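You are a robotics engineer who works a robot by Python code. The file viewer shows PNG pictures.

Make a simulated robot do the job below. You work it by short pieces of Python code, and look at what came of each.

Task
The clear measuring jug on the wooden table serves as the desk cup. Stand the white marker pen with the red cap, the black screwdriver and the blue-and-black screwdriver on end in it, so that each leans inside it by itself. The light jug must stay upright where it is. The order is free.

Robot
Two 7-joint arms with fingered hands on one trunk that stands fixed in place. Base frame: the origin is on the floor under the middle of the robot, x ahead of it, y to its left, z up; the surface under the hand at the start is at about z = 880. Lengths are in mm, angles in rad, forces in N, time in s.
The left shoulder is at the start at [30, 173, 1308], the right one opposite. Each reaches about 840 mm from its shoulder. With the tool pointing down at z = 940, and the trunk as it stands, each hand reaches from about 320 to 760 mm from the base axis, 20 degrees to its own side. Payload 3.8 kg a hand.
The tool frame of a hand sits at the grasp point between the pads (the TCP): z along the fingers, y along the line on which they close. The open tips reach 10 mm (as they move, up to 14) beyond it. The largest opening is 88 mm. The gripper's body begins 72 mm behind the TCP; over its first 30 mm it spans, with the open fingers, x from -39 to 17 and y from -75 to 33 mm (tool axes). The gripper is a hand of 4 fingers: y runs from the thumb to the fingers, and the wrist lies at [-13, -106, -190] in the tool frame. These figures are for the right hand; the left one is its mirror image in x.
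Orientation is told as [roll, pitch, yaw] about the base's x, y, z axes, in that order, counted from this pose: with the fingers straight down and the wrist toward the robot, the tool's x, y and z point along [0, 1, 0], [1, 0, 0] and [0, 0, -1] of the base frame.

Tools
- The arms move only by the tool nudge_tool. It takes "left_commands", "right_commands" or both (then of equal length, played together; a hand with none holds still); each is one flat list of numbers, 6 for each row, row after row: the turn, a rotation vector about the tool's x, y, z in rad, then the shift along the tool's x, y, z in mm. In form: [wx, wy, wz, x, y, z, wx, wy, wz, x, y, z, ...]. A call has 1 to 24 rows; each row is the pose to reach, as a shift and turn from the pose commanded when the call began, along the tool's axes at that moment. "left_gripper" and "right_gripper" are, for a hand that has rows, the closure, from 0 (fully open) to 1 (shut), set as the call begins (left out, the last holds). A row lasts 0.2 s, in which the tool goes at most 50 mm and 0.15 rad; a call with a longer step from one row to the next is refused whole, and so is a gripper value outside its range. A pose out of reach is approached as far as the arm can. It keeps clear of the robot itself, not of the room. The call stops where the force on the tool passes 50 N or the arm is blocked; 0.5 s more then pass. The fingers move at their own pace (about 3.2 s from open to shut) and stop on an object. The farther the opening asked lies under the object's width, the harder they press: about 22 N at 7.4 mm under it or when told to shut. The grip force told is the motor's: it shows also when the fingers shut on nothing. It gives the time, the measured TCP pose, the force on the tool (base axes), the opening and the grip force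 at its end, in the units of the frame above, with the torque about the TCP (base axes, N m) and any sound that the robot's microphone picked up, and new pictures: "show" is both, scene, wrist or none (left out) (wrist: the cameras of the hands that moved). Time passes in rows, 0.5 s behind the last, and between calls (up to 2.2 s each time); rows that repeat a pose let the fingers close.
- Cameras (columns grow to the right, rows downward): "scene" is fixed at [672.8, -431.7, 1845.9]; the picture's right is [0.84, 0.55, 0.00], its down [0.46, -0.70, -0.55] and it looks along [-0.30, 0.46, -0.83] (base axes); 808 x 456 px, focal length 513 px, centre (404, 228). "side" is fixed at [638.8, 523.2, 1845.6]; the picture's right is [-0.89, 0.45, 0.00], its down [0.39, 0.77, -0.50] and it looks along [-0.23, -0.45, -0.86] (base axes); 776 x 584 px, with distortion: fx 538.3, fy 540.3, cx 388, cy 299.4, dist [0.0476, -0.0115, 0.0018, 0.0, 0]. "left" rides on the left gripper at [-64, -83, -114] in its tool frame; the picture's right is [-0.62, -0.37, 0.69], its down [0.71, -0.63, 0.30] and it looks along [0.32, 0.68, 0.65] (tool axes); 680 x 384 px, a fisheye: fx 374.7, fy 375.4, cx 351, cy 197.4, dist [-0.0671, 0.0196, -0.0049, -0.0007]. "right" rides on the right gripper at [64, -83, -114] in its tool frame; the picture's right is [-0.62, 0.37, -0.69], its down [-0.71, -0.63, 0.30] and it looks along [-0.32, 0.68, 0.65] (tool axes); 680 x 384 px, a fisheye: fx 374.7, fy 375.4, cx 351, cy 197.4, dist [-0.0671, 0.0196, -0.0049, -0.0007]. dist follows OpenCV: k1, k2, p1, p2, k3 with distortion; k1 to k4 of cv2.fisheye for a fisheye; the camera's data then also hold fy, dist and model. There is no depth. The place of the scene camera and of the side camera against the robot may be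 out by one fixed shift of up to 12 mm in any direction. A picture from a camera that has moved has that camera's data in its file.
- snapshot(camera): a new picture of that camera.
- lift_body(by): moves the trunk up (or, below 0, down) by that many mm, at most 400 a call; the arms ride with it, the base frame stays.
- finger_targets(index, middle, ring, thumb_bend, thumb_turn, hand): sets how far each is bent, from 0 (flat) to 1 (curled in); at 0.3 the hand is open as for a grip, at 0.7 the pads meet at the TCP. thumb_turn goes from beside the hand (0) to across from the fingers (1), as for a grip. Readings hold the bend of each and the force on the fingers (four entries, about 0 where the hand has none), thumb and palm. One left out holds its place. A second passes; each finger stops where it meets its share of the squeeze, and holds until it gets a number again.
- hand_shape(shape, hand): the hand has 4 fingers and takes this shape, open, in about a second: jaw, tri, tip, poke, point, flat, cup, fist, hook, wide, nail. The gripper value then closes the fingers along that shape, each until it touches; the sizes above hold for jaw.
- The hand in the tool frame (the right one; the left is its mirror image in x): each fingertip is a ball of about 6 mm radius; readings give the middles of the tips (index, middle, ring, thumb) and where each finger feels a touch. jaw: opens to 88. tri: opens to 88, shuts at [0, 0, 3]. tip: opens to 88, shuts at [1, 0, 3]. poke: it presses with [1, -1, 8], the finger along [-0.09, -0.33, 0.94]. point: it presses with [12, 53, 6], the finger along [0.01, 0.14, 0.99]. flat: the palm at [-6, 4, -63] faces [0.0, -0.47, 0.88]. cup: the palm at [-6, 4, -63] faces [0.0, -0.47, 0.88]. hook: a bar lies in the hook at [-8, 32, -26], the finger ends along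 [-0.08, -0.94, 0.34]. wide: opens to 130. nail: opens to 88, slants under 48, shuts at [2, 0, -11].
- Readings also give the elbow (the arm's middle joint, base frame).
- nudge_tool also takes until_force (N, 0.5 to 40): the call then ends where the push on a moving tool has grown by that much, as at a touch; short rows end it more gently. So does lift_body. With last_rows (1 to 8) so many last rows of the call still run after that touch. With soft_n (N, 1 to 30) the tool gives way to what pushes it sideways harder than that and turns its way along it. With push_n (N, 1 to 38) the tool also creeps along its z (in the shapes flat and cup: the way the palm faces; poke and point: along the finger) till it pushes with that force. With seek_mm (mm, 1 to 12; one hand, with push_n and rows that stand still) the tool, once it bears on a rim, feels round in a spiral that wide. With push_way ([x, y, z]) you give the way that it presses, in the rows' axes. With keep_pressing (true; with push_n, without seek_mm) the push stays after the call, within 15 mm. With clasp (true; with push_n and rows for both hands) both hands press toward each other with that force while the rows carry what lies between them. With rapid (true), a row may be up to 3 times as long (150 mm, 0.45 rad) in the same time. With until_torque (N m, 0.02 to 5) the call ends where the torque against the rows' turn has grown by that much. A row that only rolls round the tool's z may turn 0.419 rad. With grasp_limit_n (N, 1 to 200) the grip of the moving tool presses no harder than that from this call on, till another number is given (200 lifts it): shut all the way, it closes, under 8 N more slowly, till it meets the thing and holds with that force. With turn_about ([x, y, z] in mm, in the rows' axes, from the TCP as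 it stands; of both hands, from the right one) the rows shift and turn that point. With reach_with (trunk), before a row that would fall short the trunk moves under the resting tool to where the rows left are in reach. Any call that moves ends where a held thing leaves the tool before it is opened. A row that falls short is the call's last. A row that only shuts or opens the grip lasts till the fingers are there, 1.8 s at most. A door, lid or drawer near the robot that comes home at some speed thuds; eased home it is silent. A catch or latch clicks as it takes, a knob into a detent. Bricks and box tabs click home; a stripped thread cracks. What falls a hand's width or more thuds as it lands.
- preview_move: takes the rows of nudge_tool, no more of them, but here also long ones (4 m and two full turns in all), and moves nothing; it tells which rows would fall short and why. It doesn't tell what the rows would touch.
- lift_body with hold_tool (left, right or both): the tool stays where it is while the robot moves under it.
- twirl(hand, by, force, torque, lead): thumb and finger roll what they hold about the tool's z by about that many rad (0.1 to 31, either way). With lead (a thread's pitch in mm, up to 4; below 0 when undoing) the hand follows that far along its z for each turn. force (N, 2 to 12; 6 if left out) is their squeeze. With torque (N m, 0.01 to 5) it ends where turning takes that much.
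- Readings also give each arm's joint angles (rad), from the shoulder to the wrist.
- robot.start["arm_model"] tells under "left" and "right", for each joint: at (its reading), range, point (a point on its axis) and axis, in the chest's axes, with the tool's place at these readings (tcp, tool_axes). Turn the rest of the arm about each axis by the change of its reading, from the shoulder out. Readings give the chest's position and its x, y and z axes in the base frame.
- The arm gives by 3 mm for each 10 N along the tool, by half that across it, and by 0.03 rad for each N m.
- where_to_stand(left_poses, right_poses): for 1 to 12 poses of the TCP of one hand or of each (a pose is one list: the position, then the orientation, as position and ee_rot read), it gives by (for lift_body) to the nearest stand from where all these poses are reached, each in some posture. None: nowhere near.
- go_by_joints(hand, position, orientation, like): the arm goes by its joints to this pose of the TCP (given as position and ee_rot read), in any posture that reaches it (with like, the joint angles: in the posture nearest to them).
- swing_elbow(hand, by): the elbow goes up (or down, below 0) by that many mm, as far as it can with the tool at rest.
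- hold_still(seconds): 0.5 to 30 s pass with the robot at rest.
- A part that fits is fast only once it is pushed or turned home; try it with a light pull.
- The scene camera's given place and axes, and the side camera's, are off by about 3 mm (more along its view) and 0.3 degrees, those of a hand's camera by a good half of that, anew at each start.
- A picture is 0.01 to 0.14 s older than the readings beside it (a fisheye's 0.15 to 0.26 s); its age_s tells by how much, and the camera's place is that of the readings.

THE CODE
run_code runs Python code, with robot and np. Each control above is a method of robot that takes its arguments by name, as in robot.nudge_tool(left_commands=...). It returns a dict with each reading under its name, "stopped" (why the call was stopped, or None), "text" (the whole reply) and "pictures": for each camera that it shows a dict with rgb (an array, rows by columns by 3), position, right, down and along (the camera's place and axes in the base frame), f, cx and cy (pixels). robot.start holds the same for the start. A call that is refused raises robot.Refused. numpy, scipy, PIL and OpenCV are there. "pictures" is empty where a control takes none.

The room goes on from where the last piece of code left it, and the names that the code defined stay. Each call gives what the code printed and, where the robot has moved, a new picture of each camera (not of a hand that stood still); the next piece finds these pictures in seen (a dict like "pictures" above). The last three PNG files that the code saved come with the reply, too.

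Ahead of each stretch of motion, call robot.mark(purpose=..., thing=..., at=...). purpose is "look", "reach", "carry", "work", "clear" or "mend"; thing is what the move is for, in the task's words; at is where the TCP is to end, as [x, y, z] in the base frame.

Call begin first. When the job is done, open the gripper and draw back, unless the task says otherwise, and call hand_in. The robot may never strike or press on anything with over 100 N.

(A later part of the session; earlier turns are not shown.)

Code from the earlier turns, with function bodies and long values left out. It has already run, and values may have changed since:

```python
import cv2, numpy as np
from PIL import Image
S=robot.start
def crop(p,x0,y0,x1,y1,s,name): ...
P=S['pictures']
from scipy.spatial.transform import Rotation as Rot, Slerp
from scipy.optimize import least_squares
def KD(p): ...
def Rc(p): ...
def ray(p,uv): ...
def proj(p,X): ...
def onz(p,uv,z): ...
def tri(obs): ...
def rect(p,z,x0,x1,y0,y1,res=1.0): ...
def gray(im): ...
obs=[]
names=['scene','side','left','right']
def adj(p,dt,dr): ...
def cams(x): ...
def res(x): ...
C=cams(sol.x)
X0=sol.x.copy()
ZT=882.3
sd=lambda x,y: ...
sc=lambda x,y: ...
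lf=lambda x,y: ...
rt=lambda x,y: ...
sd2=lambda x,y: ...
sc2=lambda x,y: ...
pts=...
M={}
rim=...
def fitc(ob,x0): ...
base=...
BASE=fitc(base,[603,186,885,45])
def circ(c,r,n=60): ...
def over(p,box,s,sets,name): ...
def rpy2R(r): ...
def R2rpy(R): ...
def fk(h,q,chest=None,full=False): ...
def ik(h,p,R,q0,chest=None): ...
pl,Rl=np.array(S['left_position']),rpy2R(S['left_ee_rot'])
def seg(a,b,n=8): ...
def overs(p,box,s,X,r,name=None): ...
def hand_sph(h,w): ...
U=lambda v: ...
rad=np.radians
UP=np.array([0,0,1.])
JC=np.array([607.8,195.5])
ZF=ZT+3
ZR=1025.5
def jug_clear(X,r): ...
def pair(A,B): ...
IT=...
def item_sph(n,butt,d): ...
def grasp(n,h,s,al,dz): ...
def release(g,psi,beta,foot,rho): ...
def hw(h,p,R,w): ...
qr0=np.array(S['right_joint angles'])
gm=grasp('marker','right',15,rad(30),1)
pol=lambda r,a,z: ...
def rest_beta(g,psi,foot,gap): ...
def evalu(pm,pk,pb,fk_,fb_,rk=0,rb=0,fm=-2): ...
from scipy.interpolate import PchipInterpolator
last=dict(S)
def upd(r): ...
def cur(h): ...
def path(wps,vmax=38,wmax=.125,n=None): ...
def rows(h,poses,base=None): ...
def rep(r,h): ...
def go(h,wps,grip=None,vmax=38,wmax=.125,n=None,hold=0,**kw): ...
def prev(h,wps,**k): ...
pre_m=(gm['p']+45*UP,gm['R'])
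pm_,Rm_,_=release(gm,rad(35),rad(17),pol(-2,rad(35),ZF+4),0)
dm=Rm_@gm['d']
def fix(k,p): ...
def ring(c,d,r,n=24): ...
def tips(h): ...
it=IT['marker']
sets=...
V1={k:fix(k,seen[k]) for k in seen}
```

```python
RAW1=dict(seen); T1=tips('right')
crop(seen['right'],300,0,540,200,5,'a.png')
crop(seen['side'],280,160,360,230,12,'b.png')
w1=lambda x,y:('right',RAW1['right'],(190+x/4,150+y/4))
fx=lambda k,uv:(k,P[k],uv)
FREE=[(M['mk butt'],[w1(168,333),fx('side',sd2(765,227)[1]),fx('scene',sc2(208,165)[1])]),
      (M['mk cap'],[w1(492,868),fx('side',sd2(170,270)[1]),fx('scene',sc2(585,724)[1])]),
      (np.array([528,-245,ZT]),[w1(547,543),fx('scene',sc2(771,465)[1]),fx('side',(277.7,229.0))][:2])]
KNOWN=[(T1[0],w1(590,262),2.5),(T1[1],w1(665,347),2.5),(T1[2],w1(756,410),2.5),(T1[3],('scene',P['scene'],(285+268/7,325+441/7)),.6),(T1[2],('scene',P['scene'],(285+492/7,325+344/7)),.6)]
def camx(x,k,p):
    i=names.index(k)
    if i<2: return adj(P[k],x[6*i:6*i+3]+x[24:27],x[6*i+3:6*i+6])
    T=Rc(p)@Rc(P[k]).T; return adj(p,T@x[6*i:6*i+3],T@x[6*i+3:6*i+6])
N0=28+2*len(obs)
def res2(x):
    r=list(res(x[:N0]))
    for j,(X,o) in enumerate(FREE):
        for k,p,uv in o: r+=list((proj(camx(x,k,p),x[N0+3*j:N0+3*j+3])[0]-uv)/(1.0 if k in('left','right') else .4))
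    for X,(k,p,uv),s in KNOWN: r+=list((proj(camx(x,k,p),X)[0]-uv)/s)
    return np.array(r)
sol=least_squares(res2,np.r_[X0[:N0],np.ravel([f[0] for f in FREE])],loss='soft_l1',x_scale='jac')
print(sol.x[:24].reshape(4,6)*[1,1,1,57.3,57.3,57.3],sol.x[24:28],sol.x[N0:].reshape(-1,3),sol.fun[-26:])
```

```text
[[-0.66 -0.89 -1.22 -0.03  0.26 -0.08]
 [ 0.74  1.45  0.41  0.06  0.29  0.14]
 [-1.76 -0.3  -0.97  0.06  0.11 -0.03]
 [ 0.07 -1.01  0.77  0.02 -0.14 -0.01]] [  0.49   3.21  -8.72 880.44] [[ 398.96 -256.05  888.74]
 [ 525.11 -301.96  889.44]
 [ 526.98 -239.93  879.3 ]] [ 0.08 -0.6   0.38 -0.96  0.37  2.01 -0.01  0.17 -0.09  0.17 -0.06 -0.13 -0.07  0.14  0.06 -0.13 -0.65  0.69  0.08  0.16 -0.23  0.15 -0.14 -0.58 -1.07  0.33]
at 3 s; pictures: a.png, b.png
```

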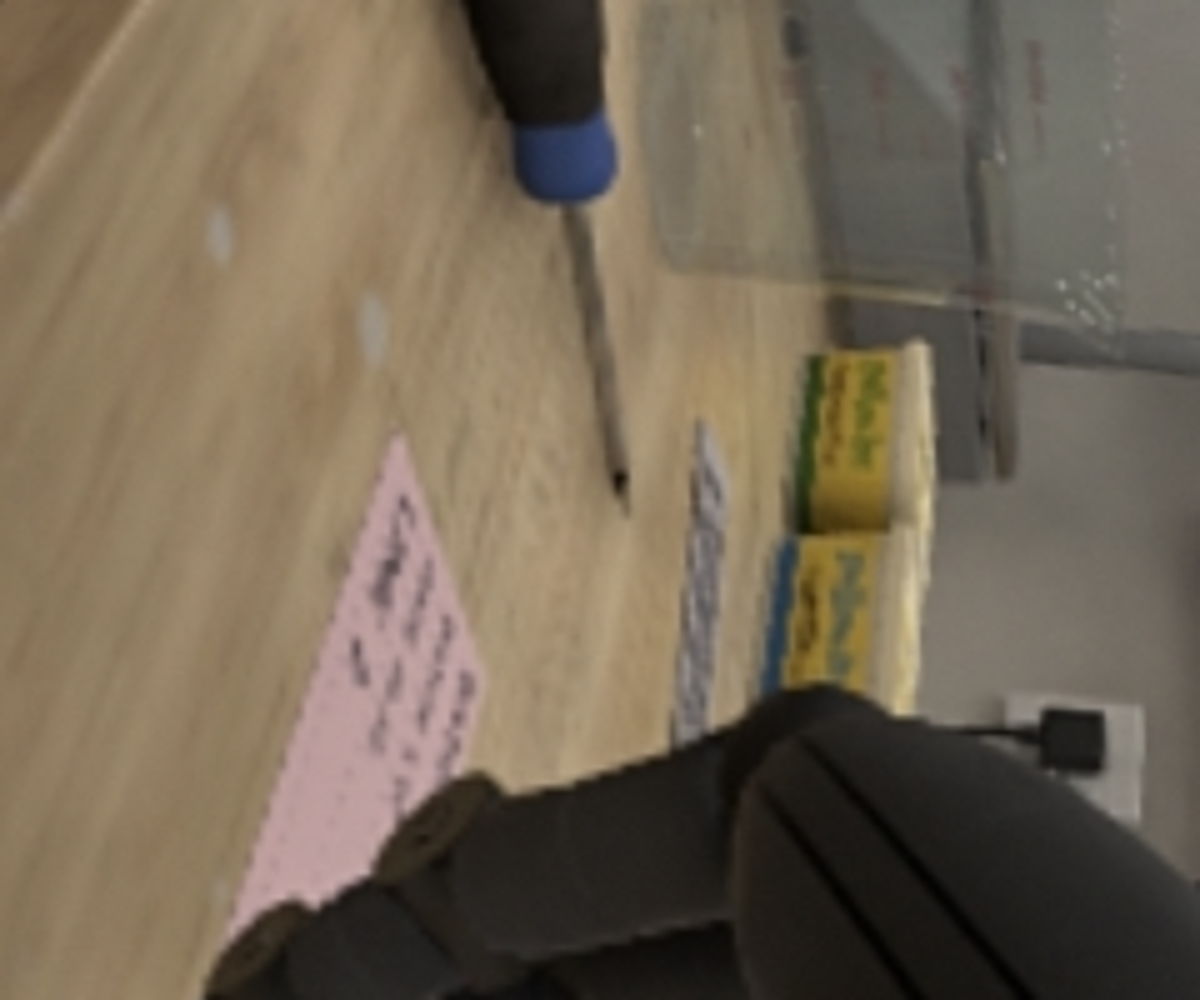

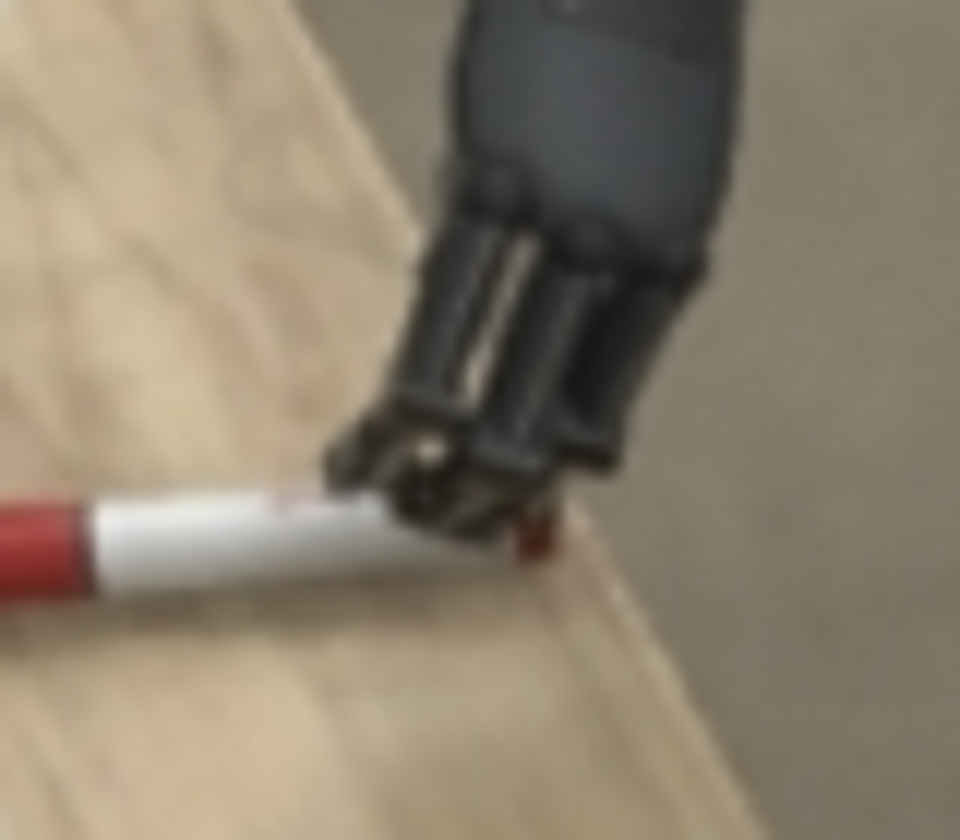

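```python
X0=sol.x.copy(); Cold=C; C=cams(X0); ZT=880.3; ZF=ZT+2.5
def remap(o): return [(C[[k for k in Cold if Cold[k] is p][0]],uv) for p,uv in o]
for k,o in pts.items():
    M[k]=tri(remap(o))[0];print(k,tri(remap(o)))
RIM=fitc(remap(rim),[603,186,1020,55]);BASE=fitc(remap(base),[603,186,885,45])
JC=(BASE[:2]*.7+RIM[:2]*.3); ZR=RIM[2]
IT['marker'].update(butt=np.array([399.0,-256.0,ZT+8.5]),tip=np.array([526.3,-302.3,ZT+9.3]))
for n,k in(('black','blk'),('blue','blue')): IT[n].update(butt=np.array([*M[k+' butt'][:2],ZT+17]),tip=np.array([*M[k+' tip'][:2],ZT+(7 if n=='black' else 4.5)]))
for it in IT.values(): it['L']=np.linalg.norm(it['tip']-it['butt']); it['d']=U(it['tip']-it['butt'])
for al in(20,23,26,30):
    g=grasp('marker','right',14,rad(al),0); g['p']=IT['marker']['butt']+13*IT['marker']['d']; g['p'][2]=ZT+12.2; g['b']=g['R'].T@(IT['marker']['butt']-g['p'])
    for be,f in((17,-2),(19,-5),(21,-10)):
        p,R,I=release(g,rad(45),rad(be),pol(f,rad(45),ZF+4),0); W=hw('right',p,R,27)
        near=((W[:,:2]-JC)@[1,1])<0
        print(al,be,f,'near %.1f far %.1f item %.1f'%(jug_clear(W[near,:3],W[near,3]),jug_clear(W[~near,:3],W[~near,3]),jug_clear(I[:,:3],I[:,3])))
over(fix('right',RAW1['right']),(400,0,560,100),6,[circ([*JC,ZT],47),circ([*JC,ZR],57.5)],'a.png')
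```

```text
blk tip (array([629.82, 378.6 , 888.05]), [0.6, 0.4, 0.7])
blk hole (array([440.81, 382.37, 913.08]), [0.3, 1.2, 0.9])
blk neck (array([528.33, 379.72, 892.47]), [1.3, 1.3, 2.1])
blk butt (array([426.77, 379.51, 897.65]), [0.9, 0.8, 1.5])
blue tip (array([635.51,  49.57, 885.46]), [0.8, 0.2, 1.0, 0.3])
blue hole (array([435.01,  52.93, 910.74]), [0.5, 0.5])
blue butt (array([420.52,  49.78, 895.57]), [0.1, 0.1])
blue neck (array([525.59,  49.82, 891.11]), [0.2, 0.4, 0.6])
mk cap (array([ 527.18, -302.68,  889.89]), [0.1, 0.1])
mk mid (array([ 481.75, -285.31,  889.33]), [0.6, 0.6])
mk butt (array([ 398.88, -255.09,  889.13]), [0.9, 0.9])
dot (array([603.79, 186.39, 880.74]), [0.8, 0.7, 0.4])
spout (array([ 673.03,  167.66, 1021.74]), [0.7, 1.3, 1.8])
[ 607.69  194.75 1024.27   58.84] [ 2.01 -0.54 -1.63 -2.03  0.    0.76  1.5   1.82 -0.55  1.64 -0.28 -0.28  0.38 -0.36 -0.11  0.05 -1.57 -0.4   0.1  -0.81 -0.02  0.54 -1.47 -0.22  4.    3.29
 -0.22 -0.85 -0.36 -0.06  1.83]
[606.48 194.2  883.36  47.83] [-1.55 -1.17 -0.65  0.05 -0.28 -0.32 -1.87  0.58  2.93  1.38  0.49 -1.18  0.61 -0.25  0.08 -0.07  2.21  0.93  0.54  0.42  0.02 -0.25 -2.35]
20 17 -2 near -4.2 far 5.8 item 10.7
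20 19 -5 near -1.7 far 4.7 item 9.3
20 21 -10 near -0.7 far 5.4 item 10.0
23 17 -2 near -0.7 far 5.8 item 10.7
23 19 -5 near 1.6 far 4.7 item 9.3
23 21 -10 near 2.3 far 5.4 item 10.0
26 17 -2 near 2.5 far 5.7 item 10.7
26 19 -5 near 4.8 far 4.7 item 9.3
26 21 -10 near 5.6 far 5.4 item 10.0
30 17 -2 near 7.2 far 5.7 item 10.7
30 19 -5 near 9.6 far 4.7 item 9.3
30 21 -10 near 10.5 far 5.4 item 10.0
at 3 s; pictures: a.png
```

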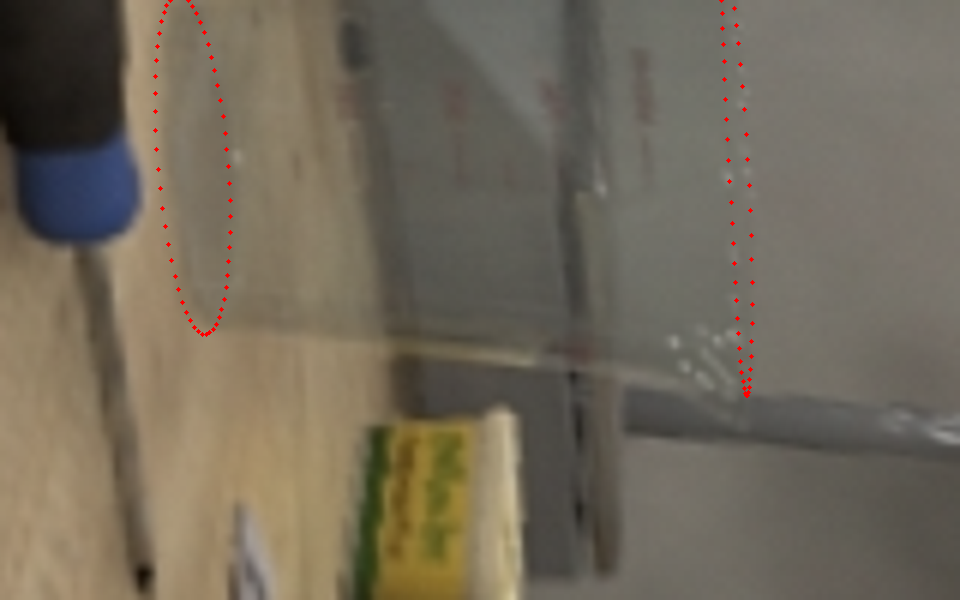

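```python
gm=grasp('marker','right',14,rad(28),0); gm['p']=IT['marker']['butt']+13.5*IT['marker']['d']; gm['p'][2]=ZT+12.4; gm['b']=gm['R'].T@(IT['marker']['butt']-gm['p'])
r=go('right',[(gm['p'],gm['R'])],vmax=10,until_force=3)
print(gm['p'],tips('right'))
if abs(cur('right')[0][2]-gm['p'][2])<2.5:
    r=upd(robot.nudge_tool(right_commands=[0.]*12,right_gripper=0.9,grasp_limit_n=12)); rep(r,'right'); print(tips('right'))
```

```text
t 5.1 stopped None chest [-0.0, 0.8, 1307.4]
   right_position [411.6, -261.2, 892.5]
   right_ee_rot [-0.492, 0.0, 1.218]
   right_contact_force [0.4, 0.8, 0.1]
   right_ft_torque [0.04, 0.01, 0.03]
   right_gripper_width 41.5
   right_grasp_force 0.1
   right_shape jaw
   right_bend [0.51, 0.51, 0.5, 0.52, 1.0]
   right_finger forces [0.0, 0.1, 0.0, 0.0, 0.1, 0.0]
   right_fingertips [[5.3, 26.9, 4.0], [-8.9, 27.3, 3.2], [-22.0, 27.9, -0.1], [-0.4, -28.1, 2.0]]
   right_joint angles [0.408, 1.121, -0.339, 1.995, -1.079, -0.852, -0.89]
   right_elbow [304.5, -336.4, 1367.1]
[ 411.69 -260.61  892.7 ] [[ 418.28 -235.    886.47]
 [ 429.81 -238.81  893.88]
 [ 439.39 -241.7   902.98]
 [ 403.11 -288.02  890.93]]
t 6.6 stopped None chest [0.1, 0.8, 1307.4]
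   right_position [411.7, -261.0, 892.7]
   right_ee_rot [-0.492, 0.0, 1.218]
   right_contact_force [-0.6, 0.0, -0.2]
   right_mean force [-0.05, 0.05, 0.11]
   right_ft_torque [0.0, 0.01, 0.0]
   right_gripper_width 12.4
   right_grasp_force 9.7
   right_shape jaw
   right_bend [0.65, 0.66, 0.7, 0.63, 1.0]
   right_finger forces [5.4, 2.3, 0.0, 0.0, 7.4, 0.0]
   right_fingertips [[4.8, 11.0, 2.8], [-8.4, 9.7, 3.3], [-23.1, 5.9, 1.1], [0.0, -13.8, 1.6]]
   right_touch [[5.0, 7.4, 3.0], [-7.8, 6.5, 4.7], None, [1.4, -9.3, 3.2]]
   right_joint angles [0.407, 1.121, -0.339, 1.997, -1.079, -0.852, -0.89]
   right_elbow [304.5, -336.4, 1367.1]
[[ 412.77 -249.67  887.96]
 [ 423.46 -254.99  893.76]
 [ 433.33 -262.68  902.64]
 [ 407.64 -274.21  891.29]]
at 7 s; pictures: scene, right, side
```

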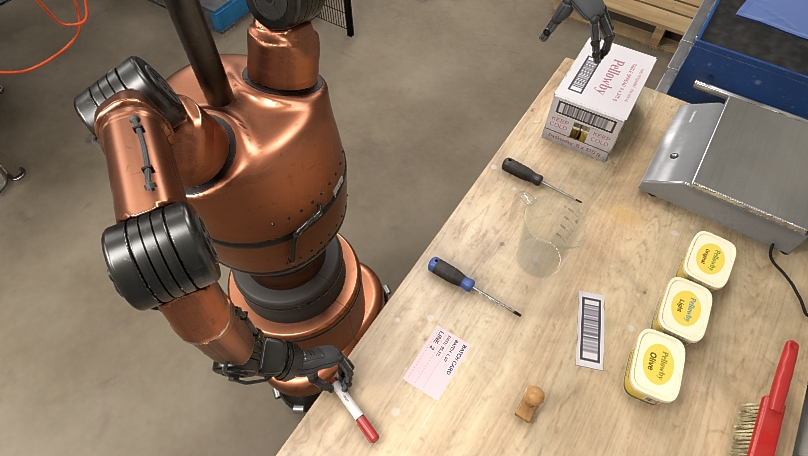

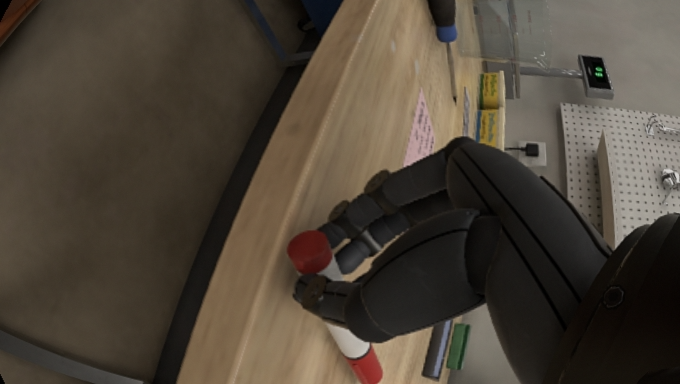

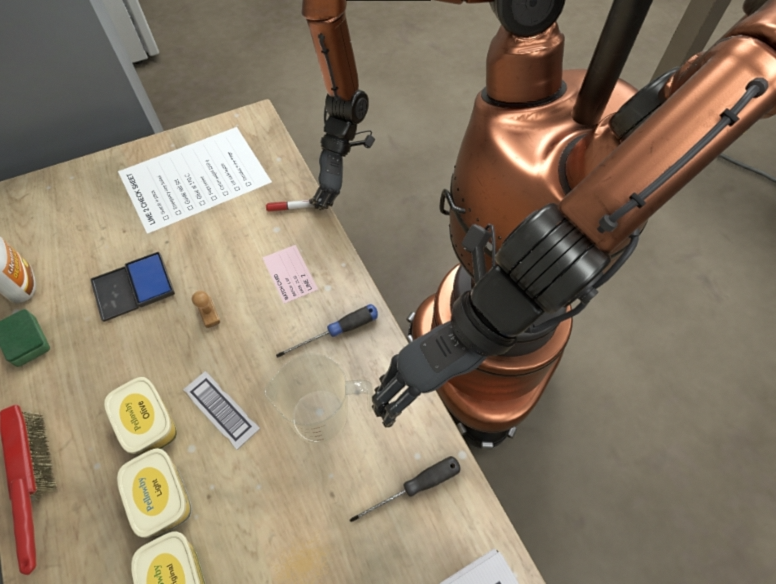

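```python
RAW2=dict(seen)
PSM=rad(45)
pm_,Rm_,_=release(gm,PSM,rad(19),pol(-5,PSM,ZF+4),0)
robot.mark(purpose='carry',thing='white marker pen with the red cap',at=[float(a) for a in pm_])
p,R=cur('right')
r=go('right',[(p+[1,0,15],R),(p+[15,10,55],R)],vmax=16)
```

```text
t 8.3 stopped None chest [0.1, 0.8, 1307.7]
   right_position [426.7, -251.1, 947.8]
   right_ee_rot [-0.49, 0.0, 1.218]
   right_contact_force [-1.6, 0.0, -0.4]
   right_ft_torque [0.02, -0.03, 0.03]
   right_gripper_width 9.6
   right_grasp_force 7.9
   right_shape jaw
   right_bend [0.64, 0.69, 0.7, 0.64, 1.0]
   right_finger forces [6.3, 1.1, 0.0, 0.1, 7.4, 0.0]
   right_fingertips [[5.7, 11.1, 3.7], [-8.7, 8.4, 2.2], [-22.8, 5.1, 1.0], [-0.1, -12.4, 1.8]]
   right_touch [[5.5, 7.7, 3.9], [-5.5, 6.5, 9.0], None, [0.7, -9.2, 3.1]]
   right_joint angles [0.316, 0.962, -0.342, 2.093, -1.093, -0.791, -0.813]
   right_elbow [295.5, -323.8, 1420.8]
at 8 s; pictures: scene, right, side
```

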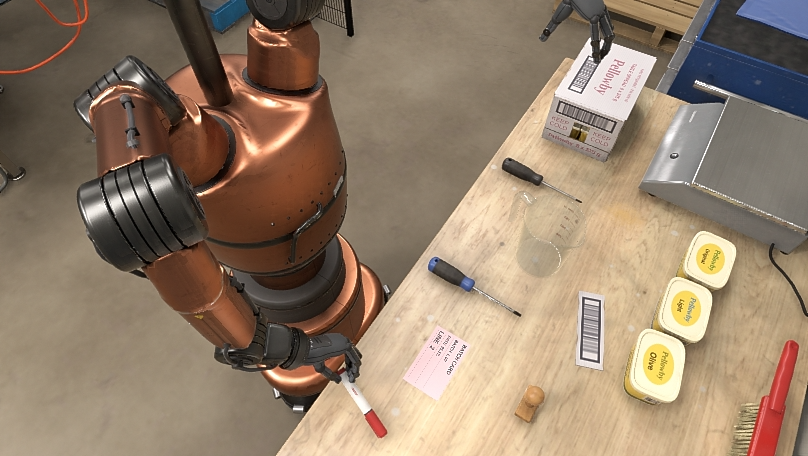

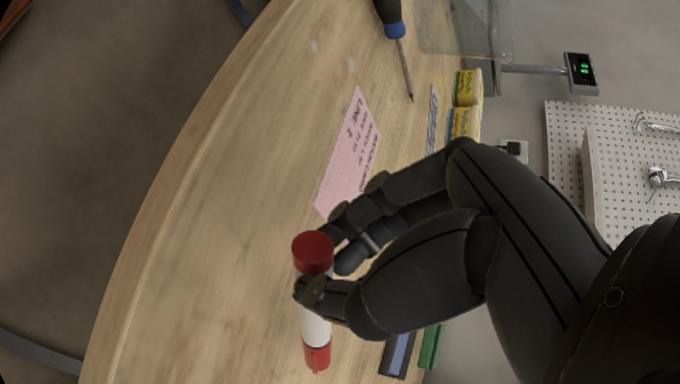

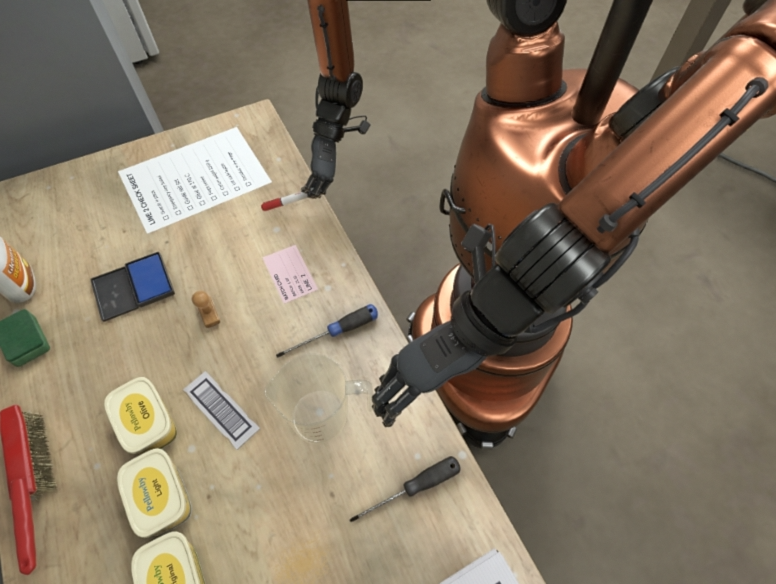

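```python
RAW3=dict(seen); V={k:fix(k,seen[k]) for k in seen}
crop(V['right'],270,200,410,384,5,'a.png');crop(V['scene'],305,340,405,450,8,'b.png');crop(V['side'],250,160,350,230,10,'c.png')
print(tri([(V['right'],(317,361)),(V['scene'],(383,434)),(V['side'],(262.5,207))]))
```

```text
(array([ 534.49, -289.59,  906.61]), [1.3, 1.6, 2.1])
at 8 s; pictures: a.png, b.png, c.png
```

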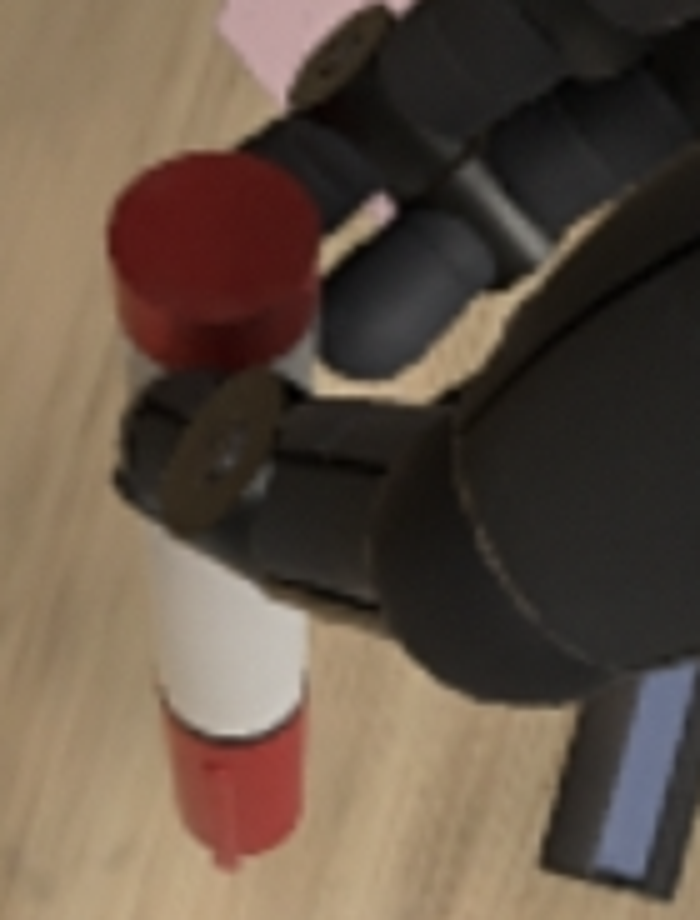

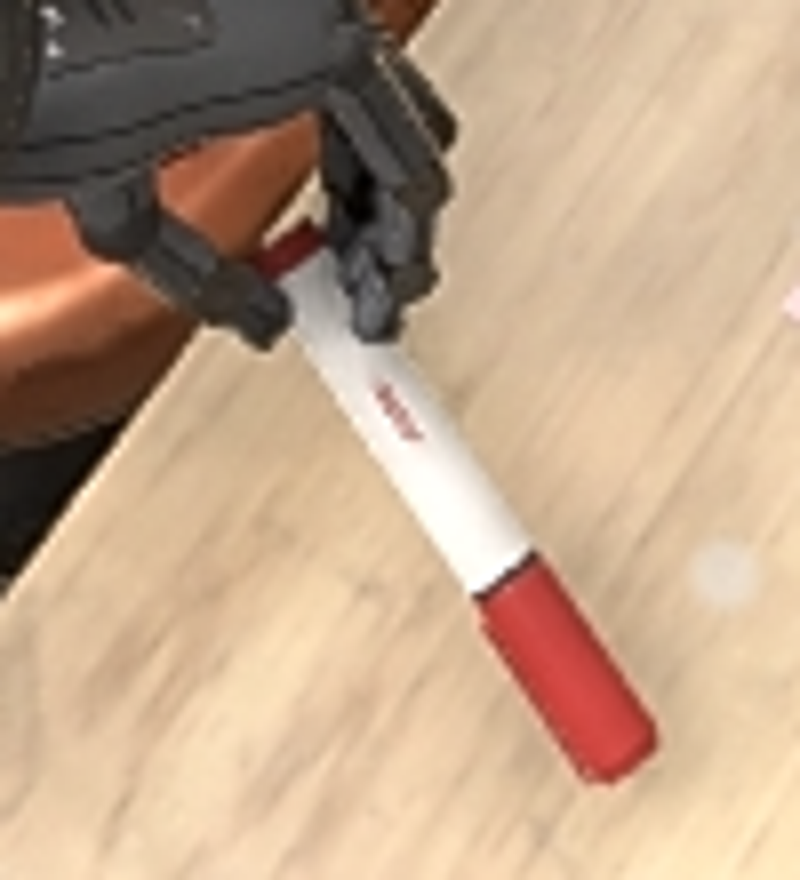

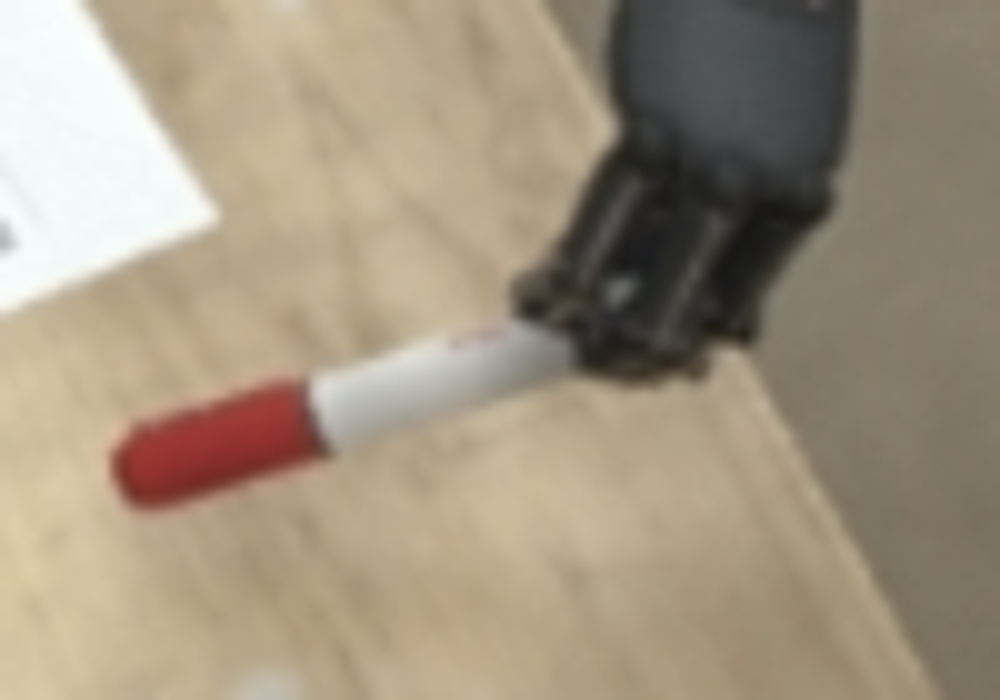

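```python
r=upd(robot.snapshot(camera='right')); print(r['text'])
Image.fromarray(np.hstack([RAW3['right']['rgb'][200:,270:410],r['pictures']['right']['rgb'][200:,270:410]]).astype(np.uint8)).resize((1120,736),Image.BICUBIC).save('a.png')
bt=tri([(V['right'],(270+214/5,200+235/5)),(V['scene'],(305+281/8,340+243/8))]); 
tp=tri([(V['right'],(270+240/5,200+790/5)),(V['scene'],(305+628/8,340+765/8)),(V['side'],(250+116/10,160+472/10))])
print(bt,tp,np.linalg.norm(bt[0]-tp[0]))
p,R=cur('right'); gm['b']=R.T@(bt[0]-p); gm['d']=R.T@U(tp[0]-bt[0]); print(gm['b'],gm['d'],np.degrees(np.arcsin(gm['d'][2])))
for ps in(35,45,55):
    pm_,Rm_,I=release(gm,rad(ps),rad(17),pol(-2,rad(ps),ZF+4),0); W=hw('right',pm_,Rm_,25)
    print(ps,pm_,R2rpy(Rm_),jug_clear(W[:,:3],W[:,3]),jug_clear(I[:,:3],I[:,3]),ik('right',pm_,Rm_,qr0),ik('right',pm_+165*UP,Rm_,qr0), pair(hw('right',pm_+165*UP,Rm_,17),hw('left',pl,Rl,88)))
```

```text
taken
(array([ 416.02, -247.36,  945.45]), [0.1, 0.1]) (array([ 536.45, -289.48,  906.02]), [2.6, 1.0, 2.6]) 133.5360600900052
[11.09 -0.18 -3.25] [-0.7   0.02  0.71] 45.24738166368559
35 [ 630.81  211.23 1008.3 ] [ 0.48  0.01 -0.98] 6.895179063667484 10.700296359360939 (array([-0.74,  1.96, -1.01,  0.23, -0.02,  0.99,  2.16]), np.float64(9.024227141181154)) (array([-0.9 ,  1.65, -1.02,  0.44,  0.06,  1.09,  1.94]), np.float64(0.060233237213765126)) 31.947358723214023
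45 [ 627.52  215.14 1008.3 ] [ 0.48  0.01 -0.8 ] 6.895179063667378 10.700296359360982 (array([-0.88,  1.9 , -1.09,  0.55,  0.17,  0.71,  1.94]), np.float64(0.03877707131660452)) (array([-1.02,  1.58, -1.06,  0.77,  0.21,  0.8 ,  1.72]), np.float64(0.02066514968701789)) 31.368012635720568
55 [ 623.6   218.41 1008.3 ] [ 0.48  0.01 -0.63] 6.895179063667406 10.700296359360975 (array([-0.96,  1.85, -1.08,  0.78,  0.38,  0.47,  1.63]), np.float64(0.023512738639863424)) (array([-1.06,  1.51, -1.03,  0.94,  0.31,  0.61,  1.46]), np.float64(0.015123184166126442)) 36.33152643422561
at 8 s; pictures: a.png
```

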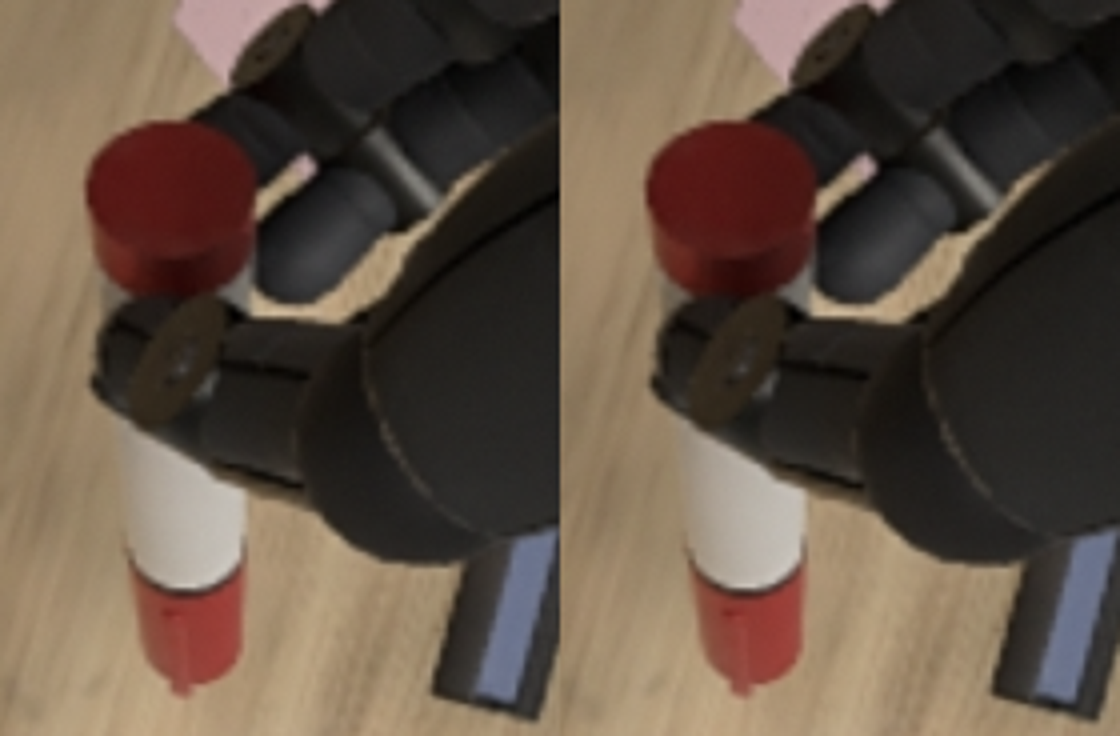

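```python
PSM=rad(48)
pm_,Rm_,I=release(gm,PSM,rad(17),pol(-2,PSM,ZF+4),0)
def mid(Ra,Rb,f): return Slerp([0,1],Rot.from_matrix([Ra,Rb]))(f).as_matrix()
def held(g,p,R): return item_sph(g['n'],p+R@g['b'],R@g['d'])
def check(g,wps,w,others=(),**k):
    h=g['h']
    for p,R in path([cur(h)]+wps,**k):
        I=held(g,p,R);W=hw(h,p,R,w);oh='left' if h=='right' else 'right'
        print(p,'low %.0f tilt %.0f item-jug %.1f hand-jug %.1f hands %.0f'%((I[:,2]-I[:,3]).min(),np.degrees(np.arccos(-(R@g['d'])[2])),jug_clear(I[:,:3],I[:,3]),jug_clear(W[:,:3],W[:,3]),pair(np.r_[W,I],hw(oh,*cur(oh),88))),[(round(pair(I,o),1),round(pair(W,o),1)) for o in others])
p,R=cur('right')
wps=[(np.array([465,-190,1060.]),mid(R,Rm_,.3)),(np.array([560,40,1170.]),mid(R,Rm_,.72)),(pm_+160*UP,Rm_)]
check(gm,wps,17,vmax=36,wmax=.12); prev('right',wps,vmax=36,wmax=.12);
```

```text
[ 429.3  -248.78  959.55] low 908 tilt 72 item-jug 414.6 hand-jug 385.5 hands 588 []
[ 435.18 -241.44  982.46] low 926 tilt 70 item-jug 403.2 hand-jug 374.4 hands 569 []
[ 441.92 -231.   1004.42] low 944 tilt 67 item-jug 388.8 hand-jug 361.3 hands 548 []
[ 449.41 -218.13 1025.23] low 959 tilt 64 item-jug 372.6 hand-jug 347.6 hands 527 []
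[ 457.58 -203.44 1044.69] low 974 tilt 61 item-jug 355.7 hand-jug 333.8 hands 506 []
[ 466.39 -187.46 1062.66] low 986 tilt 58 item-jug 338.4 hand-jug 320.2 hands 484 []
[ 476.62 -166.71 1081.46] low 1000 tilt 55 item-jug 317.6 hand-jug 303.9 hands 446 []
[ 488.26 -140.49 1101.08] low 1014 tilt 52 item-jug 293.2 hand-jug 284.9 hands 402 []
[ 500.14 -112.05 1119.2 ] low 1027 tilt 49 item-jug 268.7 hand-jug 264.2 hands 359 []
[ 512.08  -82.43 1135.28] low 1039 tilt 46 item-jug 245.1 hand-jug 242.2 hands 316 []
[ 524.19  -51.77 1149.12] low 1048 tilt 42 item-jug 222.8 hand-jug 221.5 hands 274 []
[ 536.54  -20.11 1160.24] low 1055 tilt 39 item-jug 200.6 hand-jug 201.9 hands 234 []
[ 549.21   12.46 1167.72] low 1059 tilt 36 item-jug 174.7 hand-jug 183.3 hands 197 []
[ 562.17   45.51 1170.  ] low 1057 tilt 32 item-jug 142.9 hand-jug 162.6 hands 165 []
[ 575.12   78.84 1169.98] low 1054 tilt 29 item-jug 108.1 hand-jug 144.4 hands 140 []
[ 587.88  112.25 1169.87] low 1051 tilt 25 item-jug 71.0 hand-jug 134.1 hands 123 []
[ 600.45  145.73 1169.61] low 1048 tilt 22 item-jug 35.6 hand-jug 129.8 hands 97 []
[ 612.88  179.26 1169.14] low 1046 tilt 19 item-jug 22.1 hand-jug 127.7 hands 65 []
[ 622.12  204.43 1168.61] low 1044 tilt 18 item-jug 40.8 hand-jug 130.3 hands 42 []
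[ 626.4   216.19 1168.3 ] low 1044 tilt 17 item-jug 53.3 hand-jug 130.3 hands 32 []
20
every row is in reach
right fingertips at the last pose, as now bent (base frame): [[640.0, 215.0, 1168.0], [629.0, 206.0, 1163.0], [617.0, 199.0, 1157.0], [619.0, 226.0, 1168.0]]
at 8 s; pictures: scene, side
```

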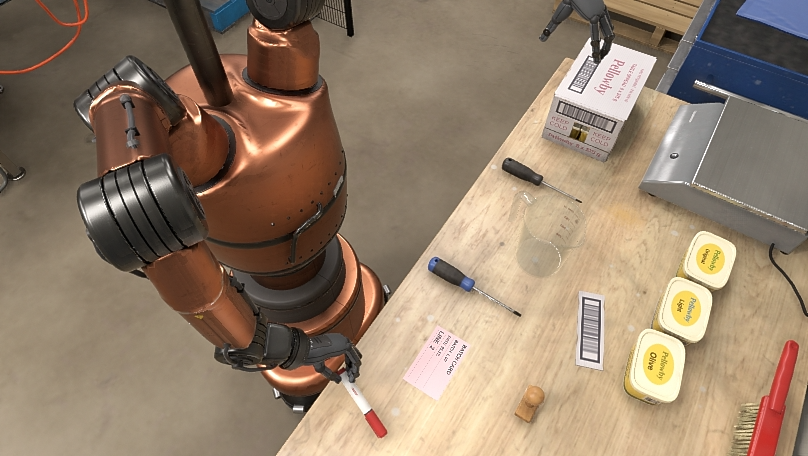

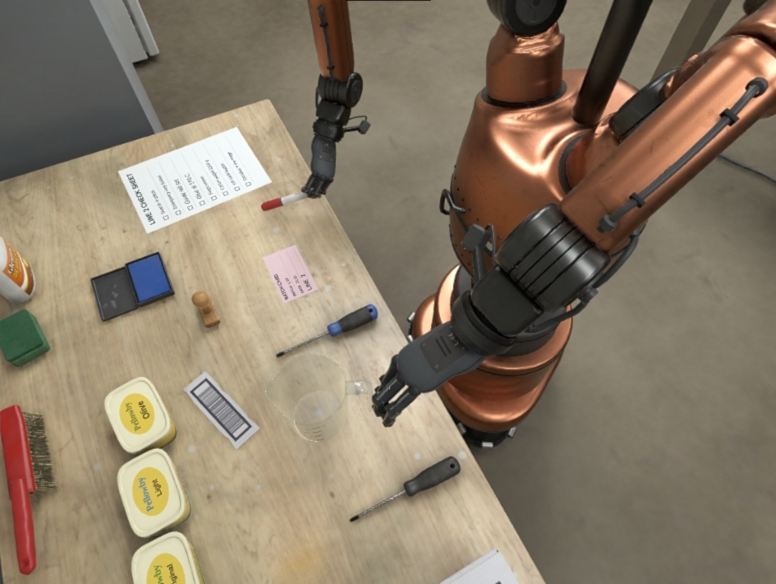

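```python
robot.mark(purpose='carry',thing='white marker pen with the red cap',at=[float(a) for a in pm_])
r=go('right',wps,vmax=36,wmax=.12)
```

```text
t 10.2 stopped stopped in row 7 (right hand): the held thing left the tool; the commanded pose is now the measured one chest [0.1, 0.5, 1307.7]
   right_position [468.8, -182.1, 1069.9]
   right_ee_rot [-0.198, -0.224, 0.595]
   right_contact_force [0.7, -0.3, 0.1]
   right_ft_torque [0.03, 0.02, 0.01]
   right_gripper_width 7.5
   right_grasp_force 0.1
   right_shape jaw
   right_bend [0.66, 0.66, 0.66, 0.67, 1.0]
   right_finger forces [0.0, 0.1, 0.1, 0.0, 0.0, 0.0]
   right_fingertips [[4.8, 10.4, 2.5], [-9.2, 10.4, 3.8], [-23.4, 11.0, 0.0], [-0.5, -11.1, 2.8]]
   right_joint angles [0.138, 0.658, -0.169, 2.29, -0.548, -0.668, -0.438]
   right_elbow [249.0, -289.6, 1514.5]
at 10 s; pictures: scene, right, side
```

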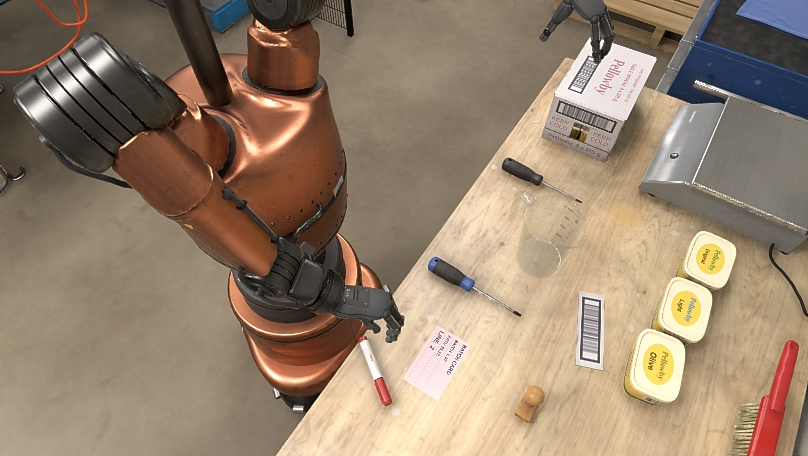

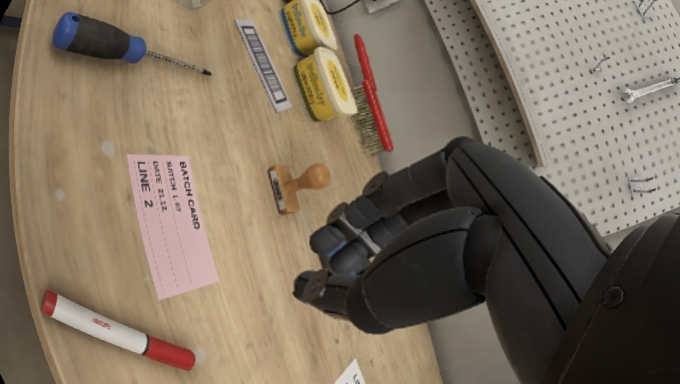

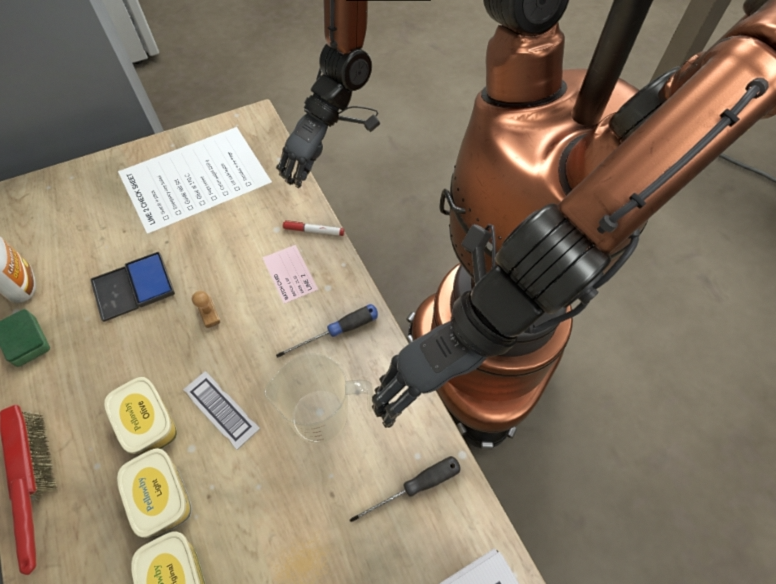

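```python
RAW4=dict(seen); V={k:fix(k,seen[k]) for k in seen}
s2=robot.snapshot(camera='right')['pictures']['right']; V['right']=fix('right',s2)
V['scene']=fix('scene',robot.snapshot(camera='scene')['pictures']['scene']);V['side']=fix('side',robot.snapshot(camera='side')['pictures']['side'])
crop(V['right'],20,264,220,384,6,'a.png');crop(V['scene'],325,320,425,420,9,'b.png');crop(V['side'],265,200,365,255,10,'c.png')
print(np.abs(s2['rgb'][280:,30:210].astype(float)-RAW4['right']['rgb'][280:,30:210]).mean())
```

```text
5.371919515669516
at 10 s; pictures: a.png, b.png, c.png
```

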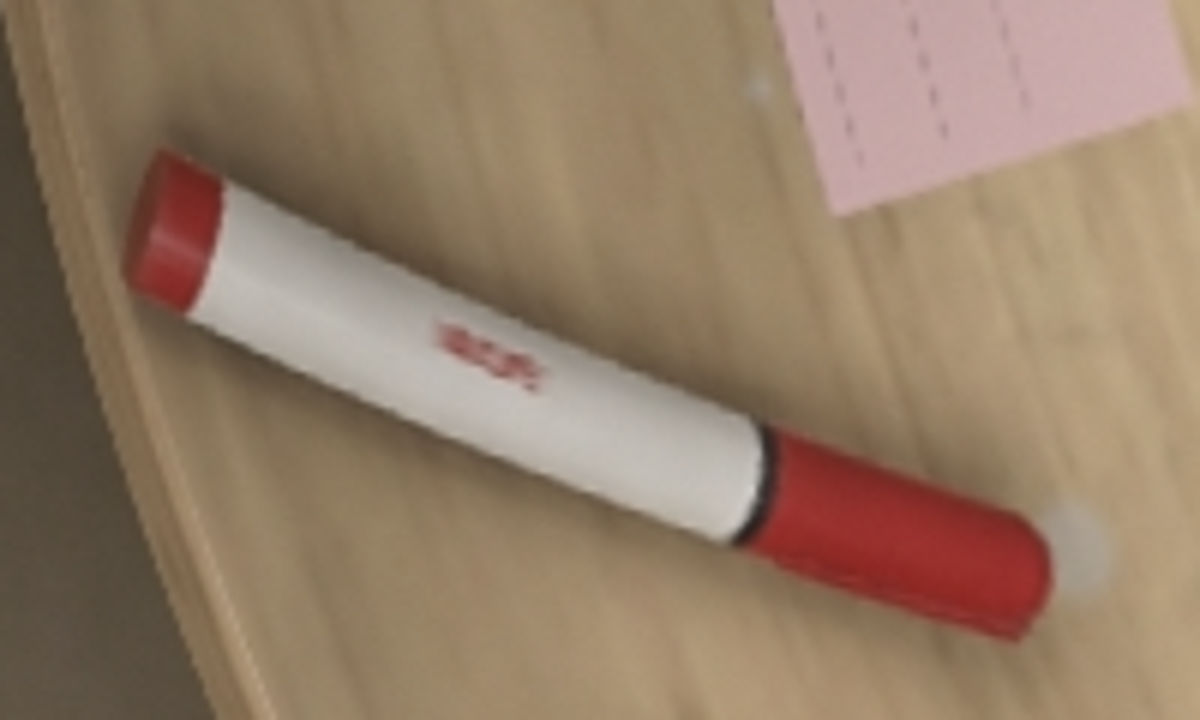

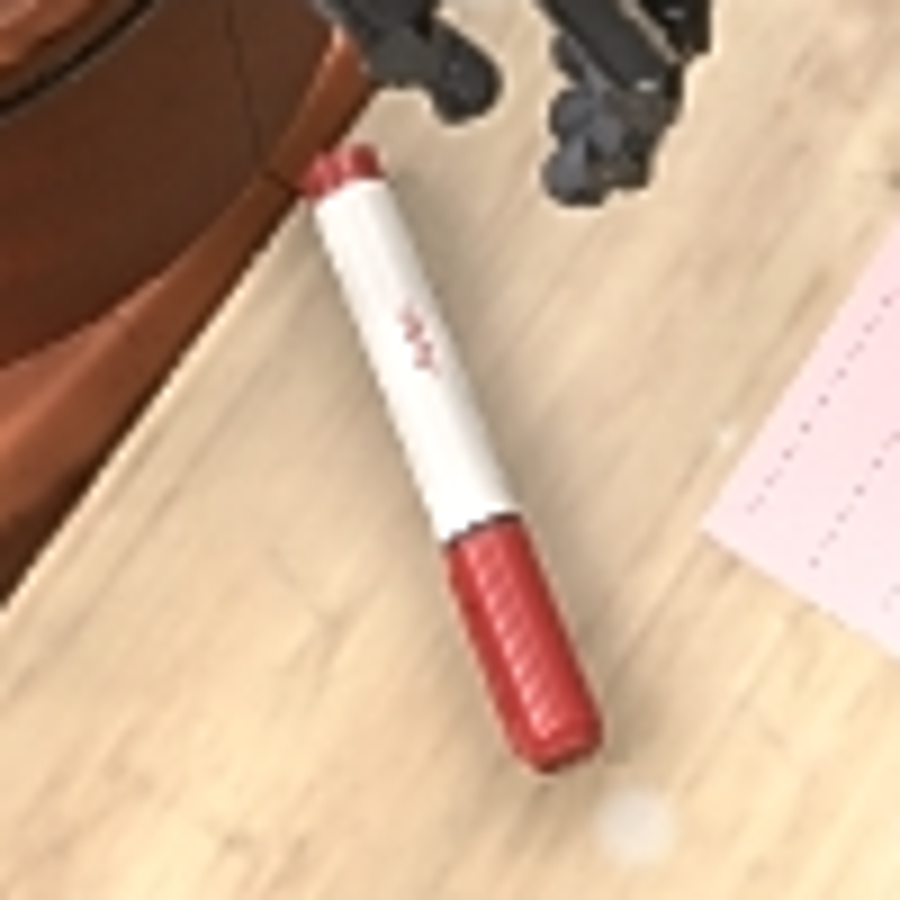

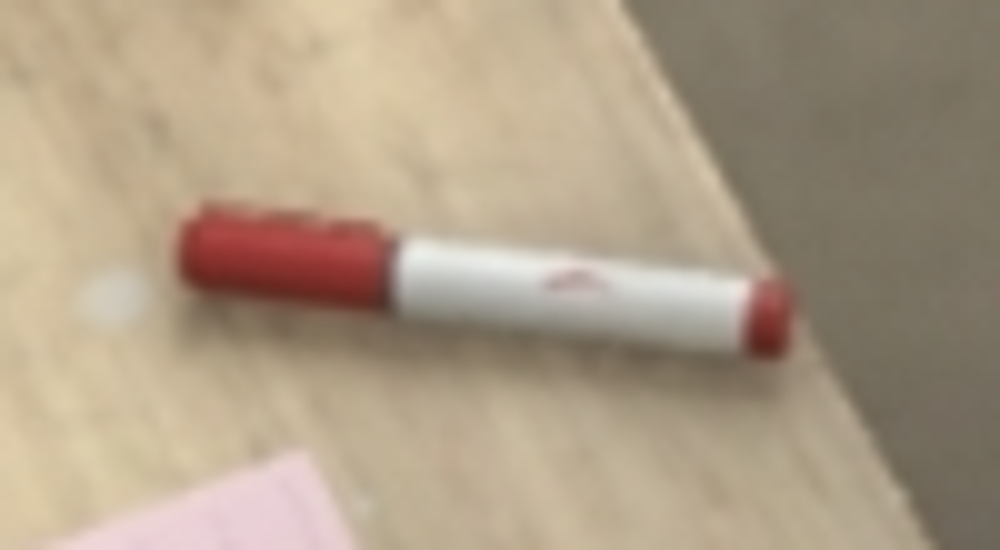

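```python
r_=lambda x,y:(V['right'],(20+x/6,264+y/6)); s_=lambda x,y:(V['scene'],(325+x/9,320+y/9)); d_=lambda x,y:(V['side'],(265+x/10,200+y/10))
E={}
for k,o in {'butt':[r_(146,218),s_(337,160),d_(790,319)],'mid':[r_(752,484),s_(484,530),d_(392,272)],'cap':[r_(1045,577),s_(566,760),d_(181,248)]}.items():
    E[k]=tri(o)[0];print(k,tri(o),[onz(p,uv,ZT+9)[:2] for p,uv in o])
a=U([*(E['cap']-E['butt'])[:2],0]); print(a,np.linalg.norm(E['cap']-E['butt']))
IT['marker']=dict(butt=np.array([*E['cap'][:2],ZT+9.4]),tip=np.array([*E['butt'][:2],ZT+8.5]),prof=[(8,9.4),(46,9.4),(48,8.6),(129,8.6)],w=19)
it=IT['marker'];it['L']=135.5;it['d']=U(it['tip']-it['butt'])
def grasp_rev(al,s):
    z=-np.cos(al)*UP-np.sin(al)*a; e=np.cos(al)*a-np.sin(al)*UP; x=-e; R=np.c_[x,np.cross(z,x),z]
    tp=np.array([[5,15,3.],[-9,15,3.4],[-23,15,.3],[0,-15,2.]])@R.T
    p=it['butt']+s*it['d']; p[2]=ZT+6.4-tp[:,2].min()
    return dict(n='marker',h='right',p=p,R=R,b=R.T@(it['butt']-p),d=R.T@it['d'],tz=tp[:,2]+p[2]-ZT)
for al in(6,10,13):
    g=grasp_rev(rad(al),33); print(al,g['tz'],g['p'],ik('right',g['p'],g['R'],np.array(last['right_joint angles'])))
    for be in(18,24,30):
        best=None
        for rho in(-15,0,15):
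          for f in np.arange(-36,6,3):
            for v in(-6,-3,0,3,6):
                for hgt in np.arange(4,60,3):
                    if best and hgt>=best[0]: break
                    p,R,I=release(g,0,rad(be),pol(f,0,ZF+hgt)+[0,v,0],rad(rho)); W=np.r_[hw('right',p,R,28),I]
                    if jug_clear(W[:,:3],W[:,3])>5: best=(hgt,rho,f,v);break
        print('   ',be,best)
```

```text
butt (array([ 398.38, -161.98,  890.22]), [1.2, 0.8, 0.7]) [array([ 399.18, -163.07]), array([ 397.59, -161.1 ]), array([ 398.15, -161.8 ])]
mid (array([ 470.99, -211.34,  891.68]), [1.3, 1.1, 1.1]) [array([ 472.2 , -213.01]), array([ 469.69, -209.89]), array([ 471.51, -212.39])]
cap (array([ 510.82, -239.14,  891.03]), [1.1, 0.8, 1.1]) [array([ 513.18, -240.35]), array([ 509.76, -239.1 ]), array([ 510.7 , -239.09])]
[ 0.82 -0.57  0.  ] 136.36794252843612
6 [8.26 6.4  8.02 8.73] [ 483.61 -220.47  891.02] (array([ 0.07,  1.31, -0.62,  1.5 , -1.62, -0.88,  0.64]), np.float64(0.02114887109847263))
    18 (np.int64(31), 0, np.int64(0), -3)
    24 (np.int64(28), 0, np.int64(-15), -6)
    30 (np.int64(25), 0, np.int64(-27), -6)
10 [9.22 6.4  7.02 9.34] [ 483.61 -220.47  891.61] (array([ 0.06,  1.35, -0.67,  1.43, -1.67, -0.97,  0.76]), np.float64(0.021835005628990555))
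    18 (np.int64(28), 0, np.int64(-6), -6)
    24 (np.int64(22), 0, np.int64(-15), -6)
    30 (np.int64(19), 0, np.int64(-30), -3)
13 [10.07  6.53  6.4   9.92] [ 483.61 -220.47  892.17] (array([ 0.06,  1.38, -0.71,  1.37, -1.69, -1.03,  0.84]), np.float64(0.022497620547314797))
    18 (np.int64(22), 0, np.int64(-3), -6)
    24 (np.int64(16), 0, np.int64(-15), -6)
    30 (np.int64(13), 0, np.int64(-30), -3)
at 10 s; pictures: none, as the robot has not moved
```

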